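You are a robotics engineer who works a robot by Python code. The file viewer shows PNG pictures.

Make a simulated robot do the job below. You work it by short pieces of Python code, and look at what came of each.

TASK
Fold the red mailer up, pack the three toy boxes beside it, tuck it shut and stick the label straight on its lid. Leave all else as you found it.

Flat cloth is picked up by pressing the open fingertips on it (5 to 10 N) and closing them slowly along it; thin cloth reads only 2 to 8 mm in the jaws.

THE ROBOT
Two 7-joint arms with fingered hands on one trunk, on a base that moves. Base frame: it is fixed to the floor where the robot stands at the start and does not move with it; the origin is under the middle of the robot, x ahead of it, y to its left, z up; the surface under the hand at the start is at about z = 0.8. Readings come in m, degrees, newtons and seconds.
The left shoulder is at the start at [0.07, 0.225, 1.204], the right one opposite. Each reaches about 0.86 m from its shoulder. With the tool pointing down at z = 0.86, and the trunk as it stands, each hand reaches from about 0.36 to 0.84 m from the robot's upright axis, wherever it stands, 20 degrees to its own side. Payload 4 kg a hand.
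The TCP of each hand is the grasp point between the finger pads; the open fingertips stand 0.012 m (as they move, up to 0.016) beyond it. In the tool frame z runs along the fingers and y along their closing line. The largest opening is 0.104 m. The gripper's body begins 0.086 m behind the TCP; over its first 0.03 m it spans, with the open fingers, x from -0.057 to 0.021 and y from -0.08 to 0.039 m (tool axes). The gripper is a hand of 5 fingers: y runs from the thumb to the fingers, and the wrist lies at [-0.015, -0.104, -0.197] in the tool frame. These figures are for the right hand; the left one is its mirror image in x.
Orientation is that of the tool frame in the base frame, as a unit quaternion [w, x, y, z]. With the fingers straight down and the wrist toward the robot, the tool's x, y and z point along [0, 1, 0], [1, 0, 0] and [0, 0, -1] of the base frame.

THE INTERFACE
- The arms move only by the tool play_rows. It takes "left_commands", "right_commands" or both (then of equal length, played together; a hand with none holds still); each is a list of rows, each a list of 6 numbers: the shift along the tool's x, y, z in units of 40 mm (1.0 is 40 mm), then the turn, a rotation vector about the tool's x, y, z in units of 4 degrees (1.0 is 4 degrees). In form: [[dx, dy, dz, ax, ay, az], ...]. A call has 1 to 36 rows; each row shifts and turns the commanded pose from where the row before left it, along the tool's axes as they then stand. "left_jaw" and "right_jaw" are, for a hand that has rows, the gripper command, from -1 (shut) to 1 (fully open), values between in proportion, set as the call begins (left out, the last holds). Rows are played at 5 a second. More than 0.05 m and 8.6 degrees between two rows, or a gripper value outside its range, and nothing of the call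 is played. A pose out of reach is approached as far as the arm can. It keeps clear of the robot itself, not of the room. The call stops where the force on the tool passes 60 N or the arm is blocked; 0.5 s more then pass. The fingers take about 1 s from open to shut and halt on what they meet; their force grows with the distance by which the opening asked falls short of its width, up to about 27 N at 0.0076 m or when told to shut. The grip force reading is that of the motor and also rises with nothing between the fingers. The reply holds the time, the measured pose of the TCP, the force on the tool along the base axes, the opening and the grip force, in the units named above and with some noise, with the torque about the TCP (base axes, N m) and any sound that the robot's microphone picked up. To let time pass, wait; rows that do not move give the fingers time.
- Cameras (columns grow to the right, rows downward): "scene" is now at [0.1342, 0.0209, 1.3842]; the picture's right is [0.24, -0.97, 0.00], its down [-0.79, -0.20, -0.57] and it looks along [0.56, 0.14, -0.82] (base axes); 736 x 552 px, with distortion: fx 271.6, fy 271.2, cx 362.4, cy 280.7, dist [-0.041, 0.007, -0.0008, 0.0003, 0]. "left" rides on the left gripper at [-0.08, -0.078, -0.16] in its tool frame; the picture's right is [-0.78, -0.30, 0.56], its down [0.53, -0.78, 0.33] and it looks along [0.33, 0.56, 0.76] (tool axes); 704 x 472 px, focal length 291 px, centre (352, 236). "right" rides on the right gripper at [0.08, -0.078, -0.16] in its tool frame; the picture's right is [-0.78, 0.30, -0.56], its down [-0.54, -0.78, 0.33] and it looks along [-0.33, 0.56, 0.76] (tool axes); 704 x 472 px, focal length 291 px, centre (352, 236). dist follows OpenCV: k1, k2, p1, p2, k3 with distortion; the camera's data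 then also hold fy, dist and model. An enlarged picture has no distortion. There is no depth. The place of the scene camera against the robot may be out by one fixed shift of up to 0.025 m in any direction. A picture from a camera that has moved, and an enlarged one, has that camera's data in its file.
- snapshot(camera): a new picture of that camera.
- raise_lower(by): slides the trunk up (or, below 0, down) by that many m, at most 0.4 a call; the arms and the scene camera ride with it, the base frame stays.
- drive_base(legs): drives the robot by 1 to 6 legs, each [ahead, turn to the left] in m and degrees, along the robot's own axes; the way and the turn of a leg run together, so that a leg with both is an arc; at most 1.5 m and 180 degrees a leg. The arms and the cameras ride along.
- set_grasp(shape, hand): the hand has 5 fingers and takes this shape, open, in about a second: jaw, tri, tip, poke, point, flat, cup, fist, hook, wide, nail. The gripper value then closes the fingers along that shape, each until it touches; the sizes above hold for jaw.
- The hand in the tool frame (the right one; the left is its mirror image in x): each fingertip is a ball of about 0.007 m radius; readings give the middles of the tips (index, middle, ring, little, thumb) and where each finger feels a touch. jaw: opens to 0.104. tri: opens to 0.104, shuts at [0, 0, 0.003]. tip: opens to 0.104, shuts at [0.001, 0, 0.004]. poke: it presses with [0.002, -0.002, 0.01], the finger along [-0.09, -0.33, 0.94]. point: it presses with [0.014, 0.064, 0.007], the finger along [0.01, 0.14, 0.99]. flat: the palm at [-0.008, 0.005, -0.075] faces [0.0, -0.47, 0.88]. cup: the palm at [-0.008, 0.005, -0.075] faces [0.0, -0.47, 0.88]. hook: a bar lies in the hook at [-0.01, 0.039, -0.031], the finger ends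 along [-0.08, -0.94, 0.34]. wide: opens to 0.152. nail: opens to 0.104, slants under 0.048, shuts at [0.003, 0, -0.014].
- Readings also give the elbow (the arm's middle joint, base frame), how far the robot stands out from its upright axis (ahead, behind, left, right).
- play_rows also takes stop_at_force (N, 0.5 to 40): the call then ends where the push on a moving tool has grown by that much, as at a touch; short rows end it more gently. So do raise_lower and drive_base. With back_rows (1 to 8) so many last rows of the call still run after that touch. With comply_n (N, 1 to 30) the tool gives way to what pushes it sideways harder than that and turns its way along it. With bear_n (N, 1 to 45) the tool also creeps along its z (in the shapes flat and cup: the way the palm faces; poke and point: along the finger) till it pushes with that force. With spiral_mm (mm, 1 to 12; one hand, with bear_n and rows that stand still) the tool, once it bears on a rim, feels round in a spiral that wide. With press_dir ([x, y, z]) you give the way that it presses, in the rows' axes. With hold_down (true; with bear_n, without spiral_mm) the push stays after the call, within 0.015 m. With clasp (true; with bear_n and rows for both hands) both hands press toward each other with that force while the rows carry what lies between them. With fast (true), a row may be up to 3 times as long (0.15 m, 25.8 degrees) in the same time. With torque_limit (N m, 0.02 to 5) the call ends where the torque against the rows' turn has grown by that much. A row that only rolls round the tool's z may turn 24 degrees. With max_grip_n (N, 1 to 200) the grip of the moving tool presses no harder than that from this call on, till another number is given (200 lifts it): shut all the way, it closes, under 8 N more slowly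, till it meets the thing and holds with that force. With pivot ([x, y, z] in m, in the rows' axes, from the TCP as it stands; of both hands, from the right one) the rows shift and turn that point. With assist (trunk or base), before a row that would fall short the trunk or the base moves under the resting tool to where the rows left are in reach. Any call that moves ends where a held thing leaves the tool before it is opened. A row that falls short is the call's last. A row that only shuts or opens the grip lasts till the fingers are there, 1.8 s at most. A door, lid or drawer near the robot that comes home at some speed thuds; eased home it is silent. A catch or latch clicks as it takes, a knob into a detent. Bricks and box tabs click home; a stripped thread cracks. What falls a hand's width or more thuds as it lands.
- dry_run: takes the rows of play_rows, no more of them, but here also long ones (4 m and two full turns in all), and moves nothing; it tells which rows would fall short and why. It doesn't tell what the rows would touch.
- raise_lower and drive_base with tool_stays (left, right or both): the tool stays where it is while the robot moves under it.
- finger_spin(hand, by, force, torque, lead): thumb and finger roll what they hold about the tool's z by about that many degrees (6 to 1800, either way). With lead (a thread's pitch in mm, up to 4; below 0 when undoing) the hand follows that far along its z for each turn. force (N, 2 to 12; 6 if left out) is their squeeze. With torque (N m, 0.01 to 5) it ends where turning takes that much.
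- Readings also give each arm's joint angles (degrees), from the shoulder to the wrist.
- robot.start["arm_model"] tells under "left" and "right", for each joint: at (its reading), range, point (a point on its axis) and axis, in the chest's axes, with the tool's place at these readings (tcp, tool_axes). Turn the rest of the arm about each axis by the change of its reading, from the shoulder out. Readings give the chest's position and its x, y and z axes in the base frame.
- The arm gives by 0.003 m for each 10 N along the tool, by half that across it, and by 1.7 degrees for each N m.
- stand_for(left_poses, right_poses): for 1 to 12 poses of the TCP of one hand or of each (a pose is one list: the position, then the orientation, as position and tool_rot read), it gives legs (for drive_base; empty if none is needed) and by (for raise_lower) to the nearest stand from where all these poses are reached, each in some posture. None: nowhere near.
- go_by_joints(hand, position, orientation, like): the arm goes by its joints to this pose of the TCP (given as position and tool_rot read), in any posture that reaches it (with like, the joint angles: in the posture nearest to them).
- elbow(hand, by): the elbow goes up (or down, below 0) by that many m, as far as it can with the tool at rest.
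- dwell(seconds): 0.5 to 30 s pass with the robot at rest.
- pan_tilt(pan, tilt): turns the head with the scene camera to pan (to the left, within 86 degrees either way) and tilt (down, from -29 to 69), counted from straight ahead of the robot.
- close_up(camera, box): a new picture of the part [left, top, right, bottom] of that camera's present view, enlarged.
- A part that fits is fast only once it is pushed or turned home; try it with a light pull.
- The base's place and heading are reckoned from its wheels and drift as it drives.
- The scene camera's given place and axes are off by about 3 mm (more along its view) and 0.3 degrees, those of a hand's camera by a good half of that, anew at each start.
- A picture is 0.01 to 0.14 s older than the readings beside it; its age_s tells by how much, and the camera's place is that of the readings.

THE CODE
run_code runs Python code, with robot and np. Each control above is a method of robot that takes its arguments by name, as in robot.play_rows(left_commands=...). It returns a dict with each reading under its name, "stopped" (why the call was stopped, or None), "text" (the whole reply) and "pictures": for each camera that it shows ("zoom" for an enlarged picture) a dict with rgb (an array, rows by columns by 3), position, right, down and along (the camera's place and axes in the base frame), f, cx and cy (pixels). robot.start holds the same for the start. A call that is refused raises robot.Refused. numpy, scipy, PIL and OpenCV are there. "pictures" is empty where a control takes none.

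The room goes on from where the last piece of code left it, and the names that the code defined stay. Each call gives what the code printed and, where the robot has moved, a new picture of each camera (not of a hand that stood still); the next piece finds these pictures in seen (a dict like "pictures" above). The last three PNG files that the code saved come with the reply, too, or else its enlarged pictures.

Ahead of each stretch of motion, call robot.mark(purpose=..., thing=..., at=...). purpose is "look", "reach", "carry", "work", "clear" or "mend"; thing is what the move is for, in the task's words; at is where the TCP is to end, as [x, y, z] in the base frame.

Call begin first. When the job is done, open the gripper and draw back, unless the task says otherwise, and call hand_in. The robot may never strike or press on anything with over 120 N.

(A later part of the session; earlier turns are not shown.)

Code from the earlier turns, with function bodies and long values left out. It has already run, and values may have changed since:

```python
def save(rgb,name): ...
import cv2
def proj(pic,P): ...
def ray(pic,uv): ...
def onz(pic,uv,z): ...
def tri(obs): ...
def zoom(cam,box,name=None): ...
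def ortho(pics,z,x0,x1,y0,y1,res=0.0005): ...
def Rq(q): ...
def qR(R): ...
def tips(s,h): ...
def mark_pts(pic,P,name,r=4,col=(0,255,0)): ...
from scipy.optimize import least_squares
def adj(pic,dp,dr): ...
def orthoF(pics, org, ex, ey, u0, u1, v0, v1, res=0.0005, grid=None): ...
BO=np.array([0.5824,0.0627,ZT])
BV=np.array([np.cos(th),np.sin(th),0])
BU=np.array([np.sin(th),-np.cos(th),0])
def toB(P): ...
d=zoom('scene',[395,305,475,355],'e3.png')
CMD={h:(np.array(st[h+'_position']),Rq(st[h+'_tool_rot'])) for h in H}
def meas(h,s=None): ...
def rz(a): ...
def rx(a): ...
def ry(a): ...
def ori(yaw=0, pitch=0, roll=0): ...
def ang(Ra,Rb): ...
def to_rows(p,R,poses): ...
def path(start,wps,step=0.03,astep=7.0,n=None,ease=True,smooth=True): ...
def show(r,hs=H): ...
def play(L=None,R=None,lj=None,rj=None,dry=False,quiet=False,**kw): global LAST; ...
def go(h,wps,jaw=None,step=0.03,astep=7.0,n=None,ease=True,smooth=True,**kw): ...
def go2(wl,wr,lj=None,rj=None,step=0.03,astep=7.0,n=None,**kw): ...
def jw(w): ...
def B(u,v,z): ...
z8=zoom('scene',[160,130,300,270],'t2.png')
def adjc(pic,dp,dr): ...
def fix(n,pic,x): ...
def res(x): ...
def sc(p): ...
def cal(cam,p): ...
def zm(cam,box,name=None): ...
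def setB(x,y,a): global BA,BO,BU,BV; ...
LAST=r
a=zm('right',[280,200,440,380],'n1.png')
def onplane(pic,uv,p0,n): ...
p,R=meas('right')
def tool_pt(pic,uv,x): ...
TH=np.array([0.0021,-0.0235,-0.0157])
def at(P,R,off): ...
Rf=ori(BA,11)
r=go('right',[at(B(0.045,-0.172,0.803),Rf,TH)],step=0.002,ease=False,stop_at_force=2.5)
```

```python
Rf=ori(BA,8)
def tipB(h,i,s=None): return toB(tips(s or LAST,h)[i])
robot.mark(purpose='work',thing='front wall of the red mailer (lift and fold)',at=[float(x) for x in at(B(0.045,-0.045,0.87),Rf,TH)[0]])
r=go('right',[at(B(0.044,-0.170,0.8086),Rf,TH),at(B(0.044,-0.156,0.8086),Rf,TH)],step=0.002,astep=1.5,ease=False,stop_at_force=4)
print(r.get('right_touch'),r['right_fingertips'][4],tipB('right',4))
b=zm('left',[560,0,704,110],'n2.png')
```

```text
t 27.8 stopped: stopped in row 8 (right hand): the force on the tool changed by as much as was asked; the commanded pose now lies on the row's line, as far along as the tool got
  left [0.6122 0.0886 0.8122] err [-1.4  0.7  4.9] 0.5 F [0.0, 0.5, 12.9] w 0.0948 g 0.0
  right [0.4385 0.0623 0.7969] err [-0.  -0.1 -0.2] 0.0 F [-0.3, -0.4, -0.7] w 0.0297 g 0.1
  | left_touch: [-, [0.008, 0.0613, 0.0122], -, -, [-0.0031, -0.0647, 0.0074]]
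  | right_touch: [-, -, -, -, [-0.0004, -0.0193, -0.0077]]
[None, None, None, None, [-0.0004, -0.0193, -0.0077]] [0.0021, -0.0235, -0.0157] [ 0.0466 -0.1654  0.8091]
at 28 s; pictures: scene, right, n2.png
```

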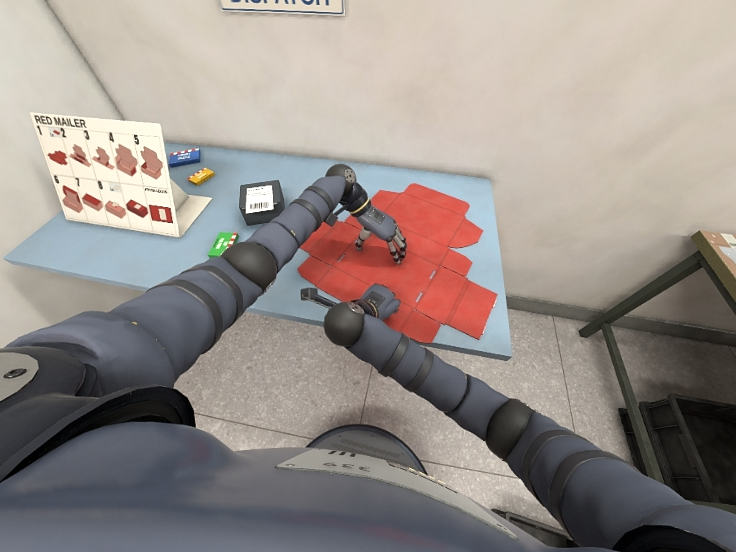

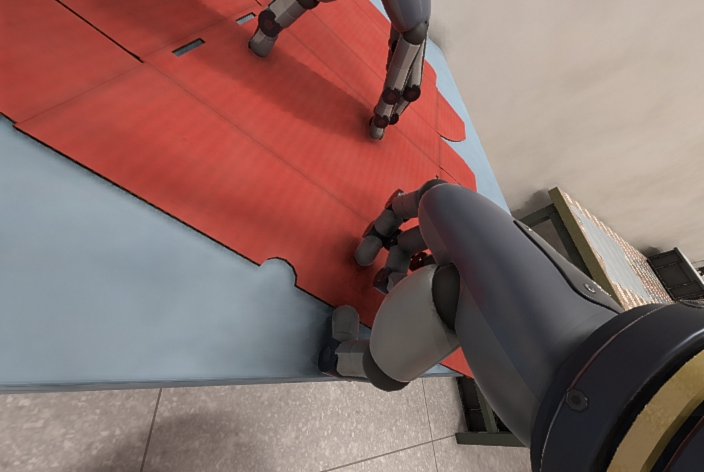

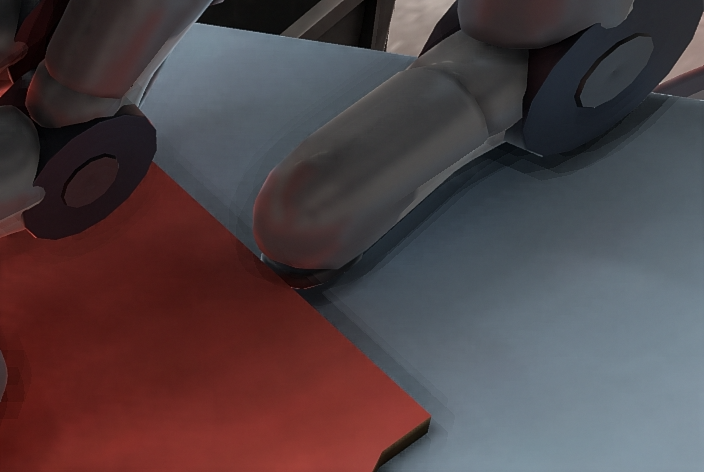

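```python
p0,R0=CMD['right']
ps=[(p0,R0)]*3
for a in [1,2.5,5,8,12,16,20,24]:
    t=np.radians(a); ps.append((p0+BV*0.079*(1-np.cos(t))+np.array([0,0,0.079*np.sin(t)]),R0))
pd=R0.T@BV
r=play(R=ps,bear_n=4,press_dir=[float(x) for x in pd])
print(r.get('right_touch'),r['right_fingertips'][4],tipB('right',4))
```

```text
t 32.6 stopped: None
  left [0.6122 0.0888 0.812 ] err [-1.4  0.9  4.7] 0.6 F [0.5, 2.8, 15.3] w 0.0948 g 0.1
  right [0.4495 0.0581 0.8282] err [-0.1 -0.  -0.2] 0.4 F [-0.8, -0.2, -0.7] w 0.0295 g 0.0
  | left_touch: [-, [0.0087, 0.0623, 0.0122], -, -, [-0.0032, -0.0654, 0.0067]]
None [0.0021, -0.0235, -0.0157] [ 0.0469 -0.1536  0.8405]
at 33 s; pictures: scene, right
```

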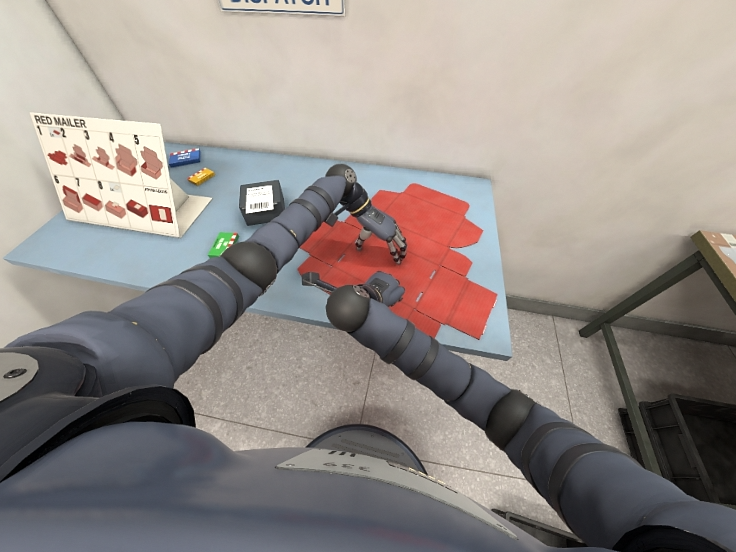

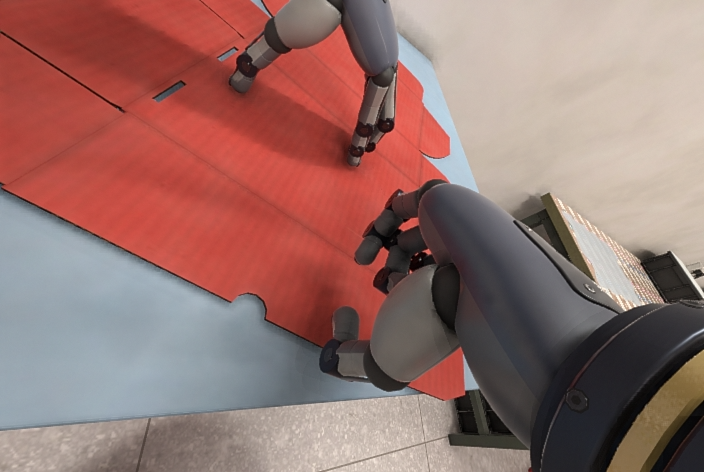

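```python
def Tm(R=np.eye(3),t=(0,0,0)):
    T=np.eye(4); T[:3,:3]=R; T[:3,3]=t; return T
def model(a=None,z0=0.803):
    a=dict(a or {}); g=lambda k:a.get(k,0.0)
    W=Tm(np.stack([BU,BV,[0,0,1]],1),[BO[0],BO[1],z0]); P={}; F={}
    def add(n,T,pts): F[n]=T; P[n]=(T@np.c_[np.array(pts)/1000,np.zeros(len(pts)),np.ones(len(pts))].T).T[:,:3]
    def hinge(T,x,y,dirdeg,angle): return T@Tm(rz(dirdeg),(x/1000,y/1000,0))@Tm(rx(angle))
    add('base',W,[(-126,-79),(126,-79),(126,79),(-126,79)])
    for s,n in((1,'R'),(-1,'L')):
        for q in(1,-1): add('slot%s%d'%(n,q),W,[(s*117.3,q*25.6),(s*121.9,q*25.6),(s*121.9,q*58.4),(s*117.3,q*58.4)])
    for n,y,d in(('f',-79,180),('b',79,0)):
        T=hinge(W,0,y,d,g(n)); add(n,T,[(-123,0),(123,0),(123,78.5),(-123,78.5)] if n=='b' else [(-123,0),(123,0),(123,78.5),(11,78.5),(8,70.5),(0,67.5),(-8,70.5),(-11,78.5),(-123,78.5)])
        for s in(1,-1):
            side='R' if (s==1)==(n=='b') else 'L'
            E=hinge(T,s*123,0,-90*s,g(n+side)); add(n+side,E,[(-s*x,y_) for x,y_ in[(3,0),(3,71),(7,75),(60,75),(73,49),(76,0)]])
        if n=='b':
            Ld=hinge(T,0,78.5,0,g('lid')); add('lid',Ld,[(-115,0),(115,0),(115,154.5),(-115,154.5)])
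            add('tuck',hinge(Ld,0,154.5,0,g('tuck')),[(-110,0),(110,0),(110,52),(104,66),(90,72),(-90,72),(-104,66),(-110,52)])
            for s,side in((1,'R'),(-1,'L')):
                add('d'+side,hinge(Ld,s*115,0,-90*s,g('d'+side)),[(-s*x,y_) for x,y_ in[(2,0),(3,9),(9,22),(19,35),(42,53),(68,69),(124,69),(148,0)]])
    for s,n in((1,'R'),(-1,'L')):
        T=hinge(W,s*126,0,-90*s,g('o'+n)); add('o'+n,T,[(-80,0),(80,0),(80,79),(-80,79)])
        T=hinge(T,0,79,0,g('r'+n)); add('r'+n,T,[(-76,0),(76,0),(76,6.5),(-76,6.5)])
        T=hinge(T,0,6.5,0,g('i'+n)); add('i'+n,T,[(-76,0),(76,0),(73.5,76),(57,76),(55,78.5),(29,78.5),(27,76),(-27,76),(-29,78.5),(-55,78.5),(-57,76),(-73.5,76)])
    return P,F
def overlay(pic,a,name,scale=1.5,only=None,extra=None):
    im=cv2.resize(np.ascontiguousarray(pic['rgb']).astype(np.uint8),None,fx=scale,fy=scale,interpolation=cv2.INTER_CUBIC)
    for n,pp in model(a)[0].items():
        if only and n not in only: continue
        for i in range(len(pp)):
            seg=np.linspace(pp[i],pp[(i+1)%len(pp)],8)
            if ((seg-pic['position'])@pic['along']).min()<0.02: continue
            uv=(proj(pic,seg)+0.5)*scale-0.5
            cv2.polylines(im,[np.round(uv*16).astype(np.int32)],False,(0,255,0),1,cv2.LINE_AA,4)
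    if extra is not None:
        for u,v in proj(pic,extra): cv2.circle(im,(int(u*scale),int(v*scale)),3,(255,255,0),1)
    save(im,name)
def snap(cam): return cal(cam,robot.snapshot(camera=cam)['pictures'][cam])
A={}
overlay(snap('right'),A,'r.png'); overlay(snap('left'),A,'l.png'); overlay(zm('scene',[280,170,520,350]),A,'s.png')
```

```text
at 36 s; pictures: r.png, l.png, s.png
```

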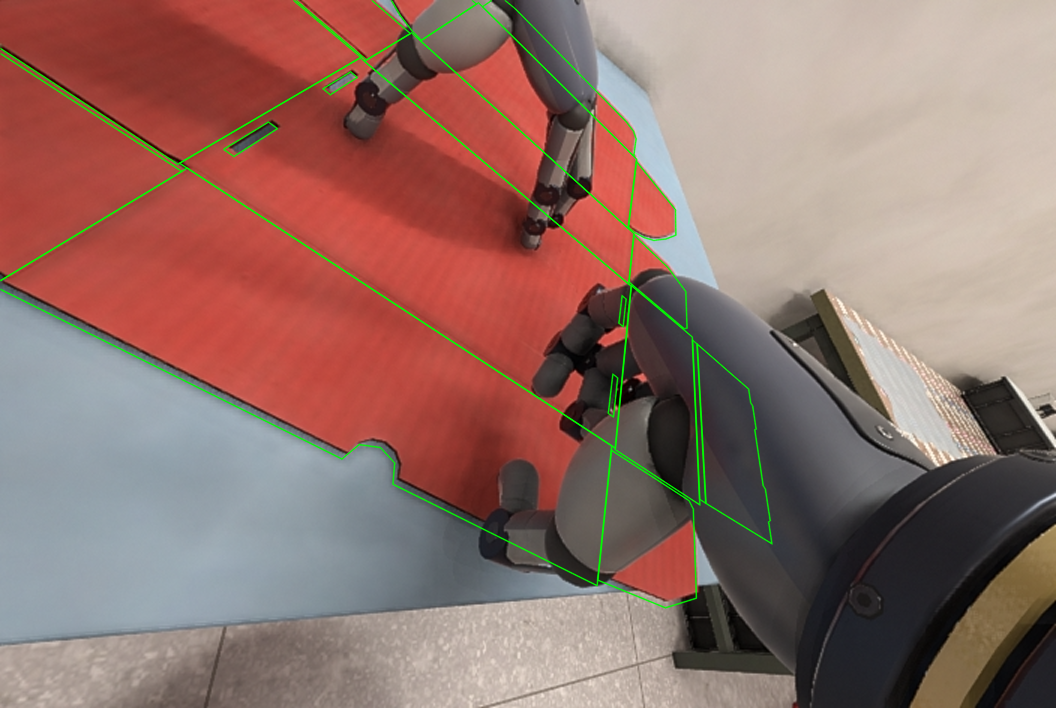

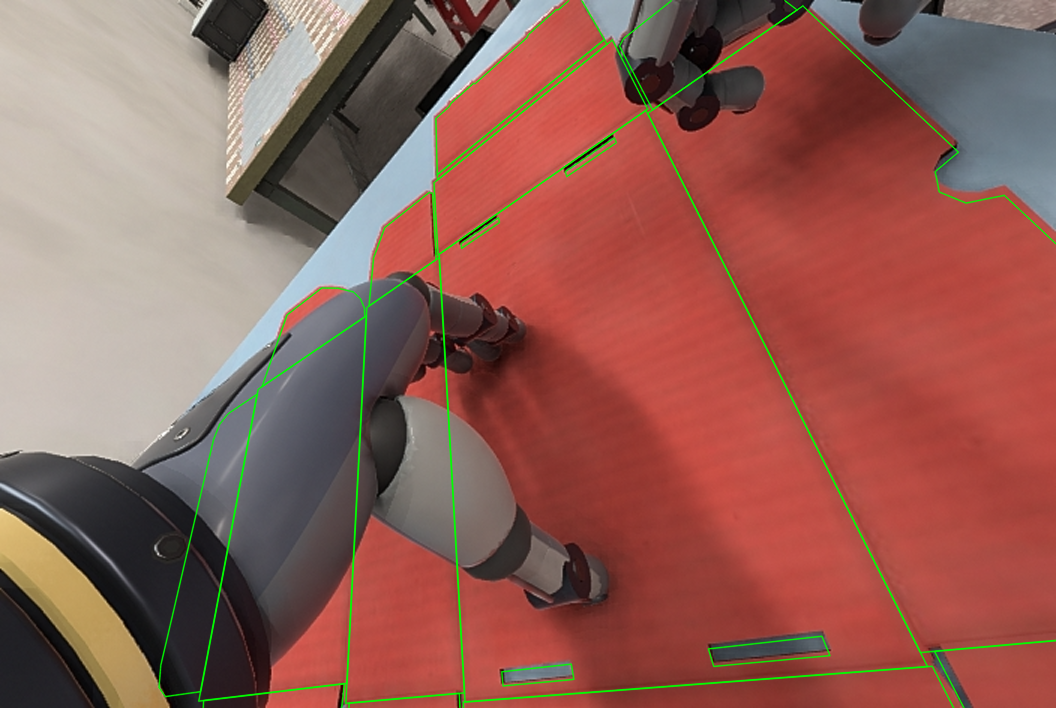

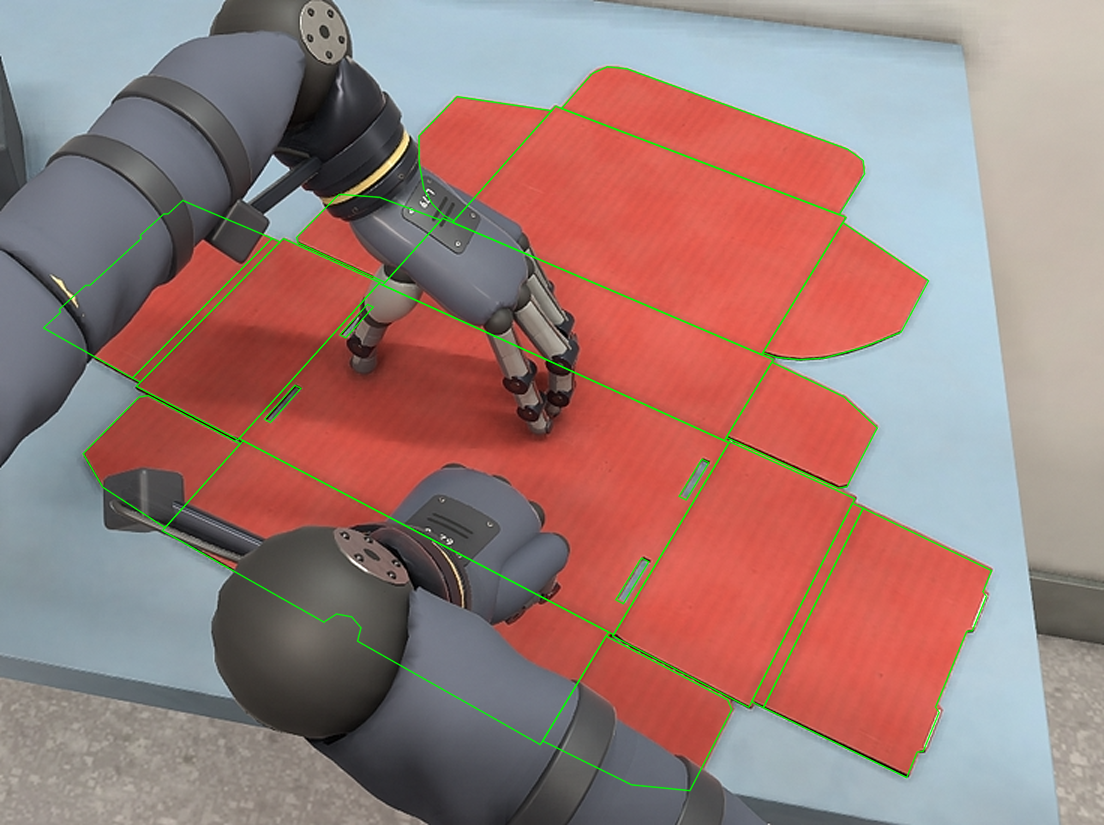

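```python
zc=zm('scene',[400,315,480,365])
o=orthoF([sc(d)],[0,0,0.8006],[0,-1,0],[1,0,0],-0.02,0.14,0.34,0.44,0.0002,0.02); save(o,'o.png')
zc2=zm('right',[380,340,500,430])
o=orthoF([zc2],[0,0,0.8006],[0,-1,0],[1,0,0],-0.02,0.14,0.34,0.44,0.0002,0.02); save(o,'o2.png')
print(model()[0]['fR'])
```

```text
[[ 0.4695 -0.0267  0.803 ]
 [ 0.4468 -0.094   0.803 ]
 [ 0.4417 -0.0965  0.803 ]
 [ 0.3915 -0.0795  0.803 ]
 [ 0.3875 -0.0507  0.803 ]
 [ 0.4004 -0.0034  0.803 ]]
at 39 s; pictures: o.png, o2.png
```

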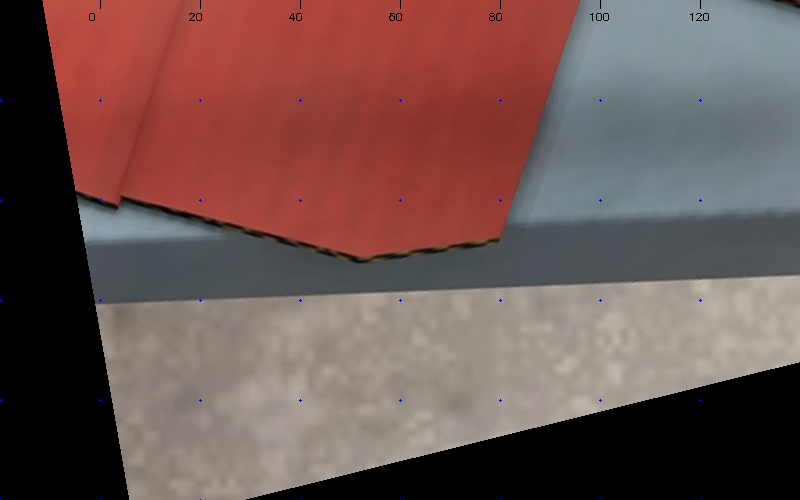

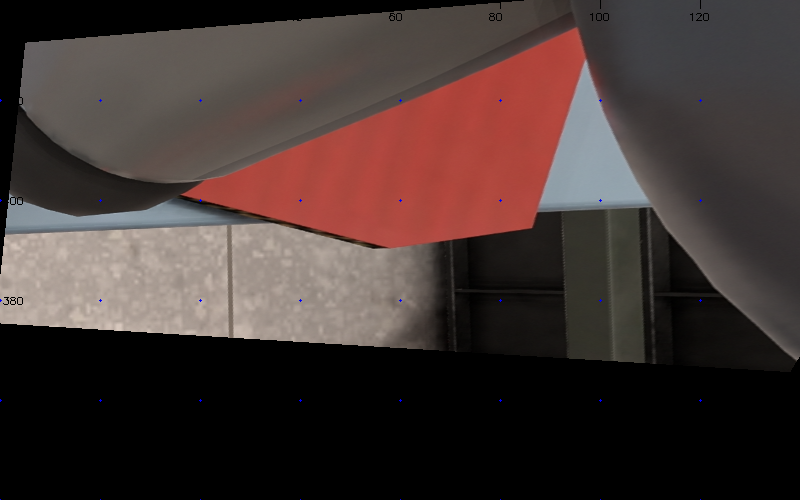

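```python
Re_=ori(18,38)
w1=[at([0.395,0.03,0.842],ori(-5,18),TH),at([0.372,-0.04,0.822],ori(14,34),TH),at([0.372,-0.052,0.795],Re_,TH),at([0.378,-0.052,0.789],Re_,TH)]
w2=[at([0.3845,-0.052,0.790],Re_,TH),at([0.385,-0.052,0.802],Re_,TH),at([0.388,-0.052,0.810],Re_,TH),at([0.397,-0.050,0.818],Re_,TH),at([0.404,-0.045,0.823],Re_,TH)]
r=go('right',w1+w2,dry=True)
```

```text
every row is in reach
right fingertips at the last pose, as now bent (base frame): [[0.439, -0.033, 0.85], [0.404, -0.056, 0.86], [0.402, -0.073, 0.864], [0.401, -0.086, 0.869], [0.405, -0.044, 0.823]]
at 41 s; pictures: scene
```

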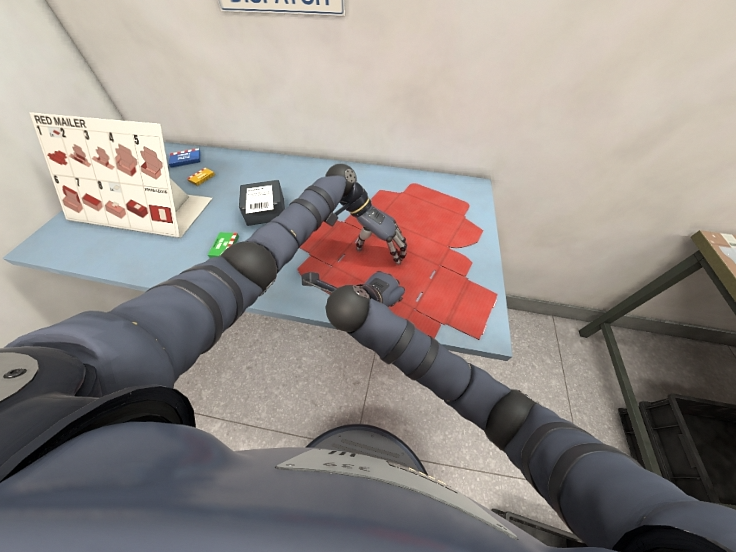

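```python
robot.mark(purpose='reach',thing='front ear of the red mailer (thumb under its corner)',at=[float(x) for x in w1[-1][0]])
r=go('right',w1,step=0.02,astep=5)
print(r.get('right_touch'),tips(r,'right')[[0,4]],r['right_joint angles'],r['chest position'])
b=zm('right',[280,250,400,390],'n2.png')
```

```text
t 43.6 stopped: None
  left [0.6122 0.0889 0.8119] err [-1.4  1.   4.6] 0.5 F [-1.4, 1.7, 13.3] w 0.0948 g 0.0
  right [ 0.4054 -0.0444  0.7908] err [-0.1  0.9 -0.3] 0.7 F [-0.3, 0.6, 0.2] w 0.0295 g 0.1
  | left_touch: [-, [0.008, 0.0626, 0.0109], -, -, [-0.0031, -0.0635, 0.0089]]
None [[ 0.4134 -0.0395  0.8152]
 [ 0.3779 -0.0509  0.789 ]] [24.6, 39.3, -89.9, 116.8, -52.8, -65.1, 95.6] [-0.0009, 0.0018, 1.2052]
at 44 s; pictures: scene, right, n2.png
```

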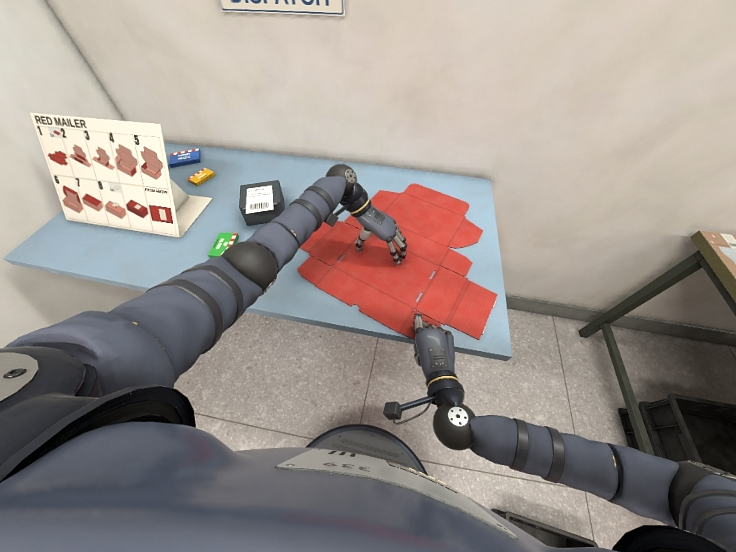

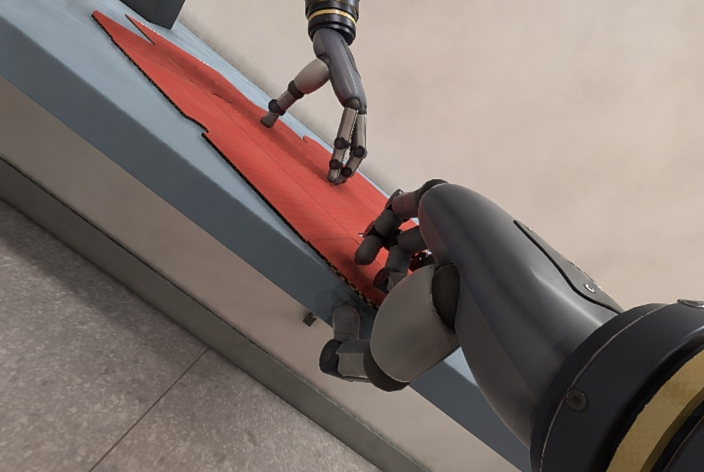

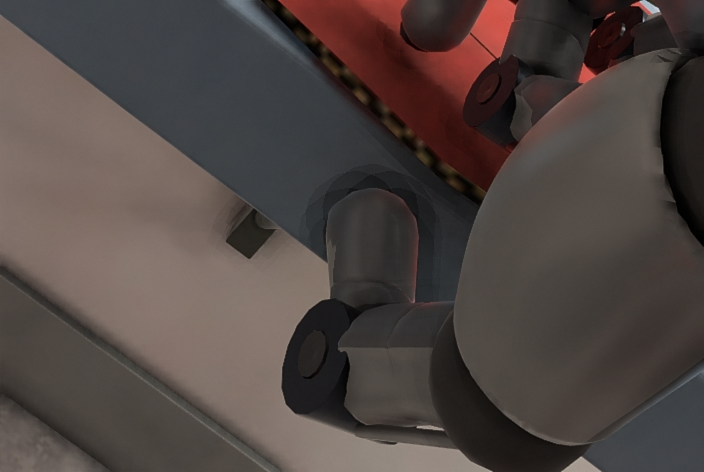

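```python
robot.mark(purpose='work',thing='front wall of the red mailer (lift it by its ear)',at=[float(x) for x in w2[-1][0]])
r=go('right',[at([0.388,-0.053,0.790],Re_,TH)],step=0.002,ease=False,stop_at_force=2)
t0=tips(r,'right')[4]; print(r.get('right_touch'),t0)
x0=t0[0]-0.0003
w2=[at([x0,-0.053,0.802],Re_,TH),at([x0+0.002,-0.053,0.809],Re_,TH),at([x0+0.010,-0.051,0.817],Re_,TH),at([x0+0.017,-0.047,0.823],Re_,TH)]
r=go('right',w2,step=0.005)
print(r.get('right_touch'),tips(r,'right')[4])
```

```text
t 45.3 stopped: stopped in row 5 (right hand): the force on the tool changed by as much as was asked; the commanded pose now lies on the row's line, as far along as the tool got
  left [0.6124 0.0889 0.812 ] err [-1.2  1.   4.7] 0.6 F [-0.4, 2.2, 14.4] w 0.0954 g 0.1
  right [ 0.4088 -0.0433  0.7914] err [-0.3  0.1 -0.1] 0.0 F [-1.5, 0.4, -0.6] w 0.0298 g 0.1
  | left_touch: [-, [0.0083, 0.0615, 0.0109], -, -, [-0.0026, -0.0651, 0.0078]]
  | right_touch: [-, -, -, -, [-0.0005, -0.0163, -0.0075]]
[None, None, None, None, [-0.0005, -0.0163, -0.0075]] [ 0.3813 -0.0498  0.7896]
t 47.6 stopped: None
  left [0.6125 0.0888 0.8121] err [-1.1  0.9  4.8] 0.6 F [-0.1, 1.7, 13.4] w 0.0954 g 0.0
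  right [ 0.4244 -0.0421  0.8251] err [-1.  -1.8  0. ] 0.2 F [-1.2, -0.8, -1.6] w 0.0299 g 0.1
  | left_touch: [-, [0.0076, 0.062, 0.0105], -, -, [-0.0028, -0.0641, 0.0085]]
  | right_touch: [-, -, -, -, [0.0041, -0.018, -0.0181]]
[None, None, None, None, [0.0041, -0.018, -0.0181]] [ 0.397  -0.0488  0.8229]
at 48 s; pictures: scene, right
```

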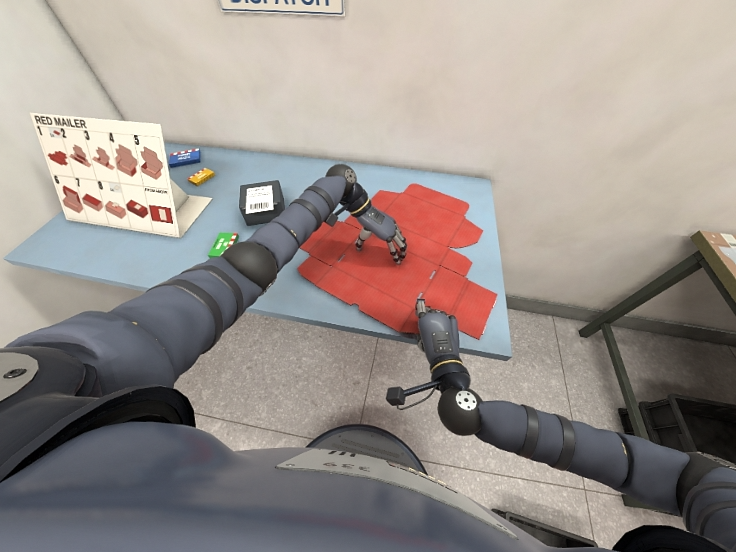

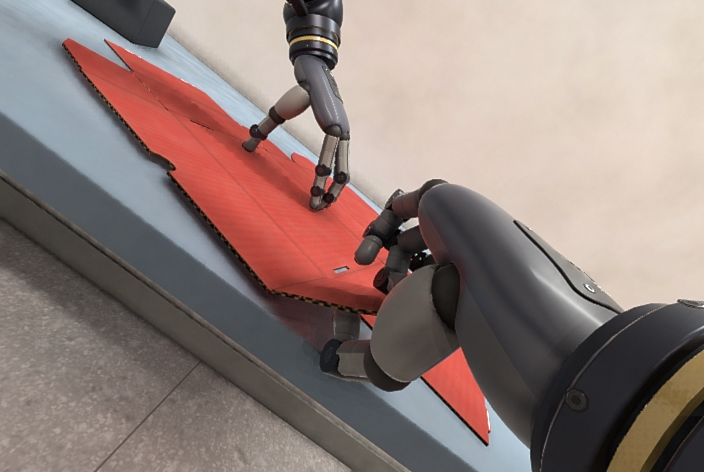

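```python
def fw(thd,r_,u,off=0.0105):
    t=np.radians(thd); return B(u,-0.079-r_*np.cos(t)-off*np.sin(t),0.8015+r_*np.sin(t)-off*np.cos(t))
print(tipB('right',4))
Rs_=ori(10,26)
w=[at(B(0.14,-0.146,0.820),ori(14,31),TH),at(B(0.11,-0.145,0.818),Rs_,TH),at(fw(25,0.066,0.085),Rs_,TH)]
w+=[at(fw(a,0.065,0.075),Rs_,TH) for a in(35,50,65,80,90)]
robot.mark(purpose='work',thing='front wall of the red mailer (fold it up)',at=[float(x) for x in w[-1][0]])
ps=path(CMD['right'],w,step=0.009,astep=3); ps+=[ps[-1]]*4
r=play(R=ps)
print(r.get('right_touch'),tipB('right',4))
```

```text
[ 0.1671 -0.1437  0.8229]
t 52.8 stopped: None
  left [0.6166 0.0896 0.818 ] err [ 3.   1.7 10.7] 0.8 F [4.2, 1.2, 16.0] w 0.0953 g 0.0
  right [0.5014 0.0207 0.8592] err [-4.3 -3.2 -3.5] 0.6 F [-6.9, -3.3, -7.4] w 0.0308 g 0.2
  | left_mean force: [6.21, 1.9, 15.29]
  | left_touch: [-, [0.0054, 0.0643, 0.011], -, -, [-0.0036, -0.0661, 0.0077]]
  | right_mean force: [-8.79, -3.43, -6.76]
  | right_touch: [-, -, [-0.0271, -0.0095, -0.0456], -, [0.0002, -0.0197, -0.0085]]
[None, None, [-0.0271, -0.0095, -0.0456], None, [0.0002, -0.0197, -0.0085]] [ 0.0802 -0.0929  0.8611]
at 53 s; pictures: scene, right, left
```

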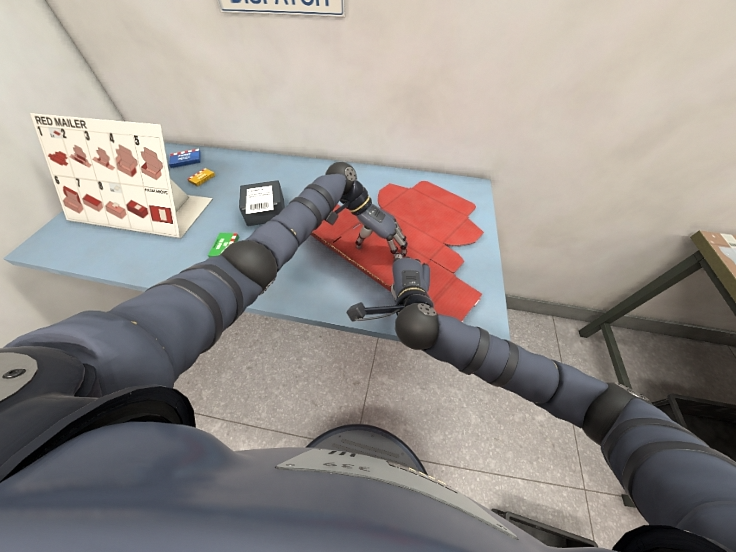

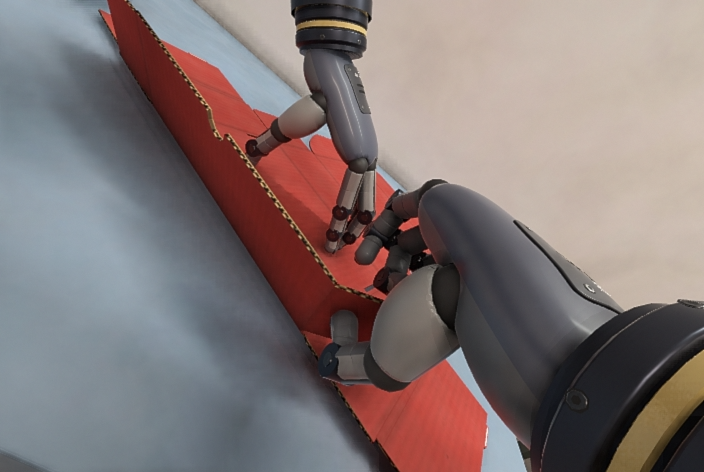

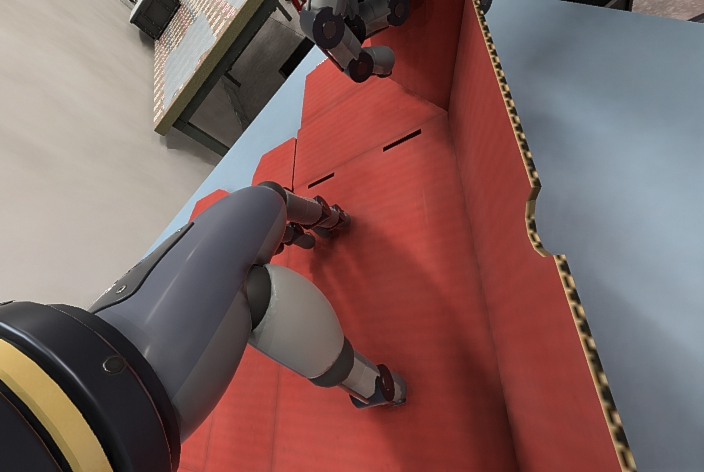

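```python
pr=snap('right'); pl_=snap('left'); ps_=zm('scene',[280,170,520,350])
A={'f':80,'fR':20}
overlay(pr,A,'r.png'); overlay(pl_,A,'l.png'); overlay(ps_,A,'s.png')
```

```text
at 55 s; pictures: r.png, l.png, s.png
```

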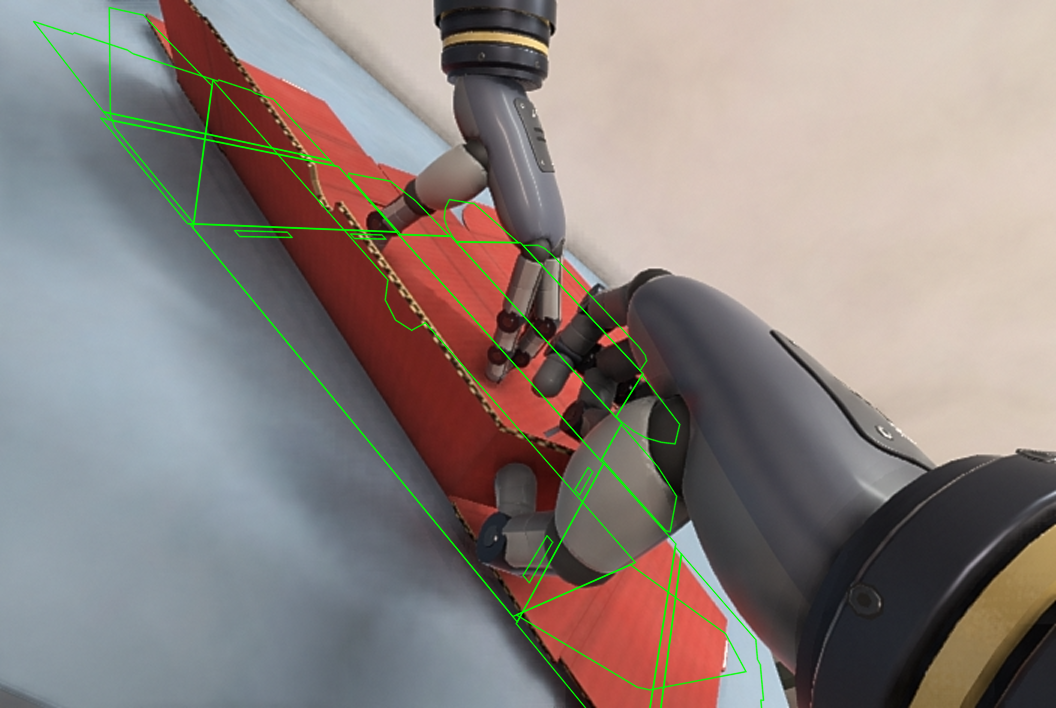

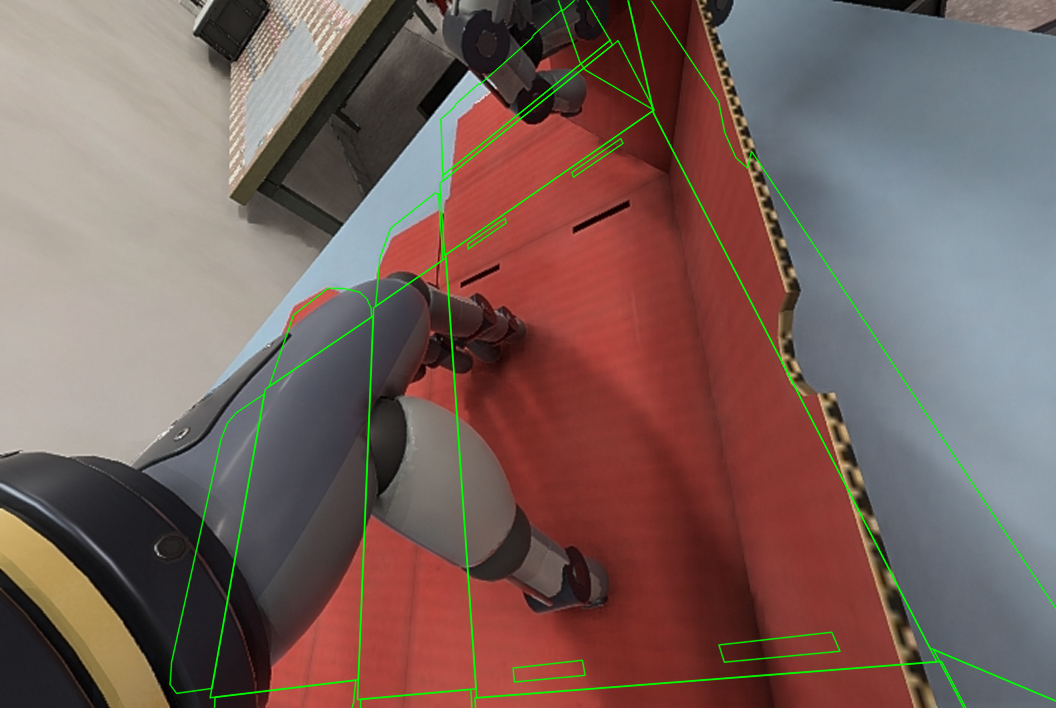

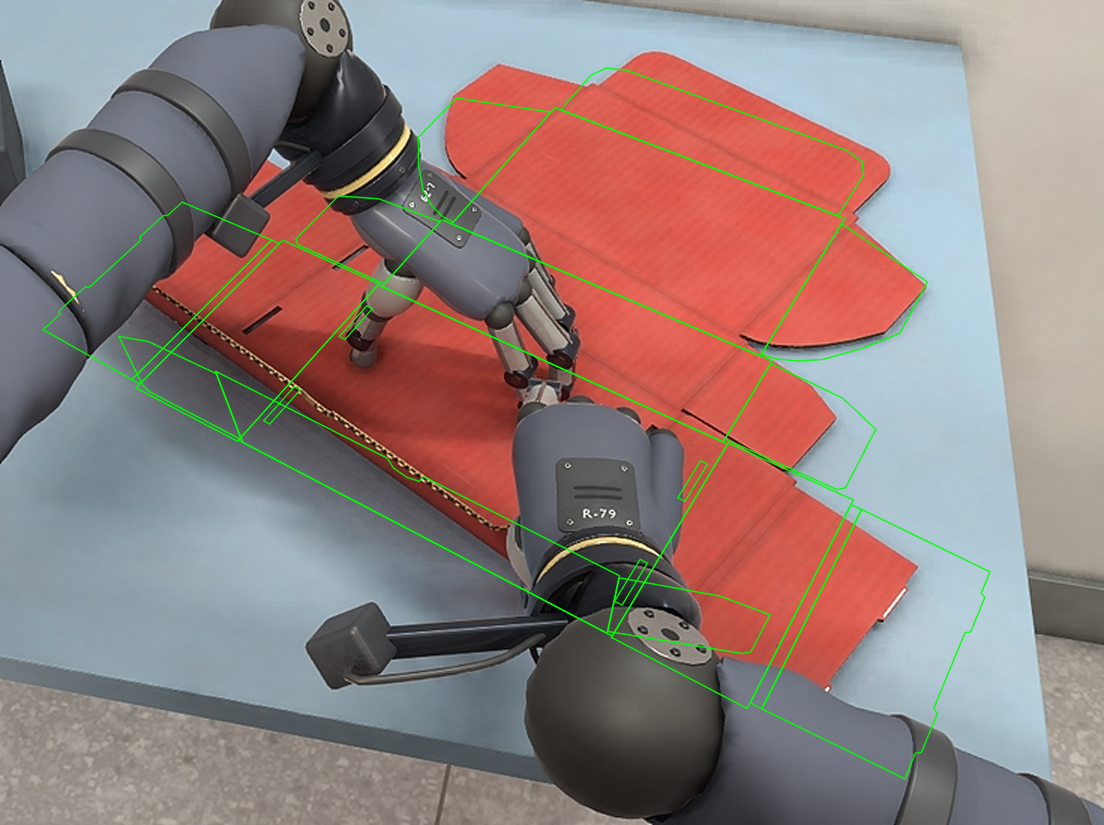

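```python
def frames(a):
    g=lambda k:a.get(k,0.0)
    W=Tm(rz(a['yaw']-90)@rx(g('tx'))@ry(g('ty')),[a['x'],a['y'],a.get('z',0.803)]); F={'base':W}
    def hinge(T,x,y,dirdeg,angle): return T@Tm(rz(dirdeg),(x/1000,y/1000,0))@Tm(rx(angle))
    for n,y,d in(('f',-79,180),('b',79,0)):
        T=F[n]=hinge(W,0,y,d,g(n))
        for s in(1,-1):
            side='R' if (s==1)==(n=='b') else 'L'
            F[n+side]=hinge(T,s*123,0,-90*s,g(n+side))
    Ld=F['lid']=hinge(F['b'],0,78.5,0,g('lid')); F['tuck']=hinge(Ld,0,154.5,0,g('tuck'))
    for s,n in((1,'R'),(-1,'L')):
        F['d'+n]=hinge(Ld,s*115,0,-90*s,g('d'+n))
        T=F['o'+n]=hinge(W,s*126,0,-90*s,g('o'+n)); T=F['r'+n]=hinge(T,0,79,0,g('r'+n)); F['i'+n]=hinge(T,0,6.5,0,g('i'+n))
    return F
FLAT=frames({'x':0,'y':0,'z':0,'yaw':90})
OUT={'base':[(-126,-79),(126,-79),(126,79),(-126,79)],'b':[(-123,79),(123,79),(123,157.5),(-123,157.5)],
'f':[(-123,-79),(123,-79),(123,-157.5),(11,-157.5),(8,-149.5),(0,-146.5),(-8,-149.5),(-11,-157.5),(-123,-157.5)],
'lid':[(-115,157.5),(115,157.5),(115,312),(-115,312)],'tuck':[(-110,312),(110,312),(110,364),(104,378),(90,384),(-90,384),(-104,378),(-110,364)]}
for s,n in((1,'R'),(-1,'L')):
    for q,m in((1,'b'),(-1,'f')):
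        OUT[m+n]=[(s*u,q*v) for u,v in[(123,82),(194,82),(198,86),(198,139),(172,152),(123,155)]]
        OUT['base slot'+m+n]=[(s*117.3,q*25.6),(s*121.9,q*25.6),(s*121.9,q*58.4),(s*117.3,q*58.4)]
    OUT['d'+n]=[(s*u,v) for u,v in[(115,159.5),(124,160.5),(137,166.5),(150,176.5),(168,199.5),(184,225),(184,281),(115,305)]]
    OUT['o'+n]=[(s*u,v) for u,v in[(126,-80),(126,80),(205,80),(205,-80)]]
    OUT['r'+n]=[(s*u,v) for u,v in[(205,-76),(205,76),(211.5,76),(211.5,-76)]]
    OUT['i'+n]=[(s*u,v) for u,v in[(211.5,-76),(211.5,76),(287.5,73.5),(287.5,57),(290,55),(290,29),(287.5,27),(287.5,-27),(290,-29),(290,-55),(287.5,-57),(287.5,-73.5)]]
FI={k:np.linalg.inv(v) for k,v in FLAT.items()}
def pt(F,n,u,v,h=0):
    n=n.split()[0]; return (F[n]@FI[n]@np.array([u/1000,v/1000,h/1000,1]))[:3]
def model(a):
    F=frames(a); return {n:np.array([pt(F,n,u,v) for u,v in o]) for n,o in OUT.items()},F
def fit(a,free,obs,prior=None):
    a=dict(a); sc_={k:(0.001 if k in 'x y z'.split() else 0.5) for k in free}
    def f(x):
        b=dict(a); b.update({k:a.get(k,0)+v*sc_[k] for k,v in zip(free,x)}); F=frames(b); o=[]
        for pic,s,uv,spec in obs: o+=list(proj(pic,pt(F,*spec))[0]-((np.array(uv)+0.5)/s-0.5))
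        return np.r_[o,x*0.01]
    so=least_squares(f,np.zeros(len(free)),loss='soft_l1',f_scale=3)
    a.update({k:float(a.get(k,0)+v*sc_[k]) for k,v in zip(free,so.x)})
    print({k:round(v,4 if k in 'x y z'.split() else 1) for k,v in a.items()}); print(np.round(np.linalg.norm(so.fun[:2*len(obs)].reshape(-1,2),axis=1),1))
    return a
A={'x':0.6,'y':0.1,'z':0.81,'yaw':-25,'f':80,'fR':40}
obs=[(ps_,1.5,uv,sp) for uv,sp in [((498,65),('dL',-184,281)),((594,84),('lid',-115,312)),((858,219),('lid',115,312)),((926,285),('dR',184,281)),((836,418),('bR',198,139)),((683,410),('base',124,80)),((917,567),('iR',287.5,73.5)),((796,481),('oR',205,80)),((262,319),('base',-119.6,-42)),((349,257),('base',-119.6,42))]]
obs+=[(pl_,1.5,uv,sp) for uv,sp in [((601,217),('base',119.6,-42)),((479,276),('base',119.6,42)),((668,174),('base',124,-79)),((790,291),('f',11,-157.5)),((820,397),('f',-11,-157.5)),((562,117),('fR',194,-82))]]
obs+=[(pr,1.5,uv,sp) for uv,sp in [((510,428),('f',123,-157.5)),((343,203),('f',11,-157.5))]]
A=fit(A,['x','y','z','yaw','tx','ty','b','f','fR','oR'],obs)
overlay(pr,A,'r.png'); overlay(pl_,A,'l.png'); overlay(ps_,A,'s.png')
```

```text
{'x': 0.6255, 'y': 0.096, 'z': 0.8086, 'yaw': -28.4, 'f': 64.8, 'fR': 42.5, 'tx': -1.5, 'ty': -0.7, 'b': 0.9, 'oR': -0.9}
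[0.6 1.2 1.2 1.3 1.1 0.8 1.3 0.5 1.5 0.8 1.  0.3 2.4 1.4 2.9 0.1 5.4 2.6]
at 55 s; pictures: r.png, l.png, s.png
```

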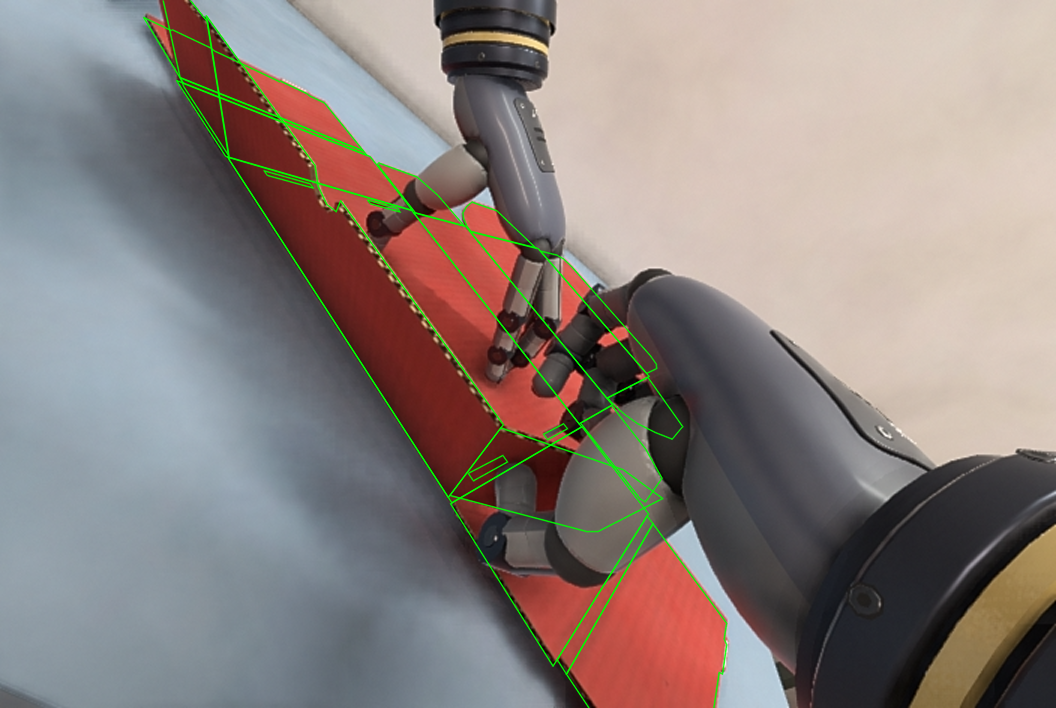

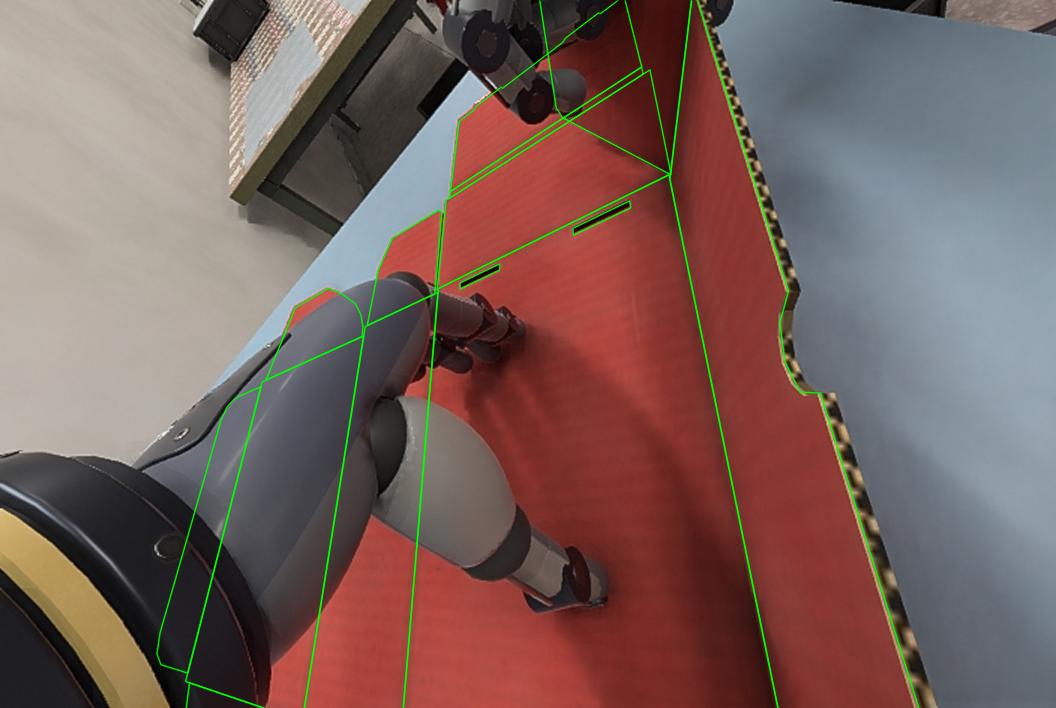

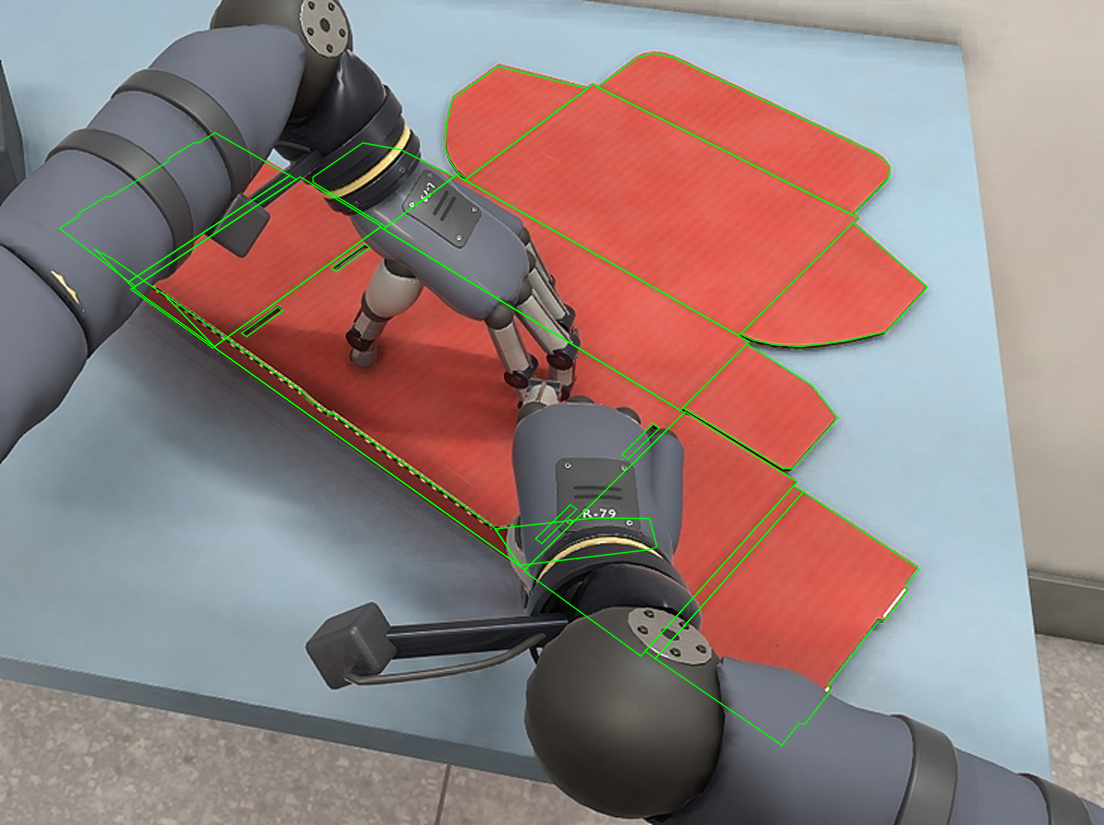

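```python
def wrench(h,s=None):
    s=s or LAST; F=np.array(s.get(h+'_mean force',s[h+'_wrist_force'])); return F,np.array(s[h+'_wrist_torque']),np.array(s[h+'_position'])
def mom(h,A,n):
    T=frames(A)[n]; F,M,p=wrench(h); return float((M+np.cross(p-T[:3,3],F))@T[:3,0])
def inpanel(A,n,P):
    T=frames(A)[n]; return np.round((FLAT[n]@np.linalg.inv(T)@np.r_[P,1])[:3]*1000,1)
def touches(h,s=None):
    s=s or LAST; p,R=meas(h,s); return [None if t is None else p+R@np.array(t) for t in s.get(h+'_touch',[None]*5)]
print(wrench('right'),mom('right',A,'f'),mom('right',A,'fR'))
for t in touches('right'):
    if t is not None: print(inpanel(A,'fR',t))
for t in touches('left'):
    if t is not None: print(inpanel(A,'base',t))
zz=zm('scene',[160,130,300,270]); 
save(np.concatenate([z8['rgb'],zz['rgb']],1),'o.png')
```

```text
(array([-8.79, -3.43, -6.76]), array([-0.02, -0.03,  0.09]), array([0.5014, 0.0207, 0.8592])) -0.28564942495450624 -0.11249448941155664
[ 177.2 -155.4   -3.3]
[ 140.6 -125.7   -4.8]
[68.8 22.2 -0.1]
[-50.9 -30.3  -0.3]
at 57 s; pictures: o.png
```

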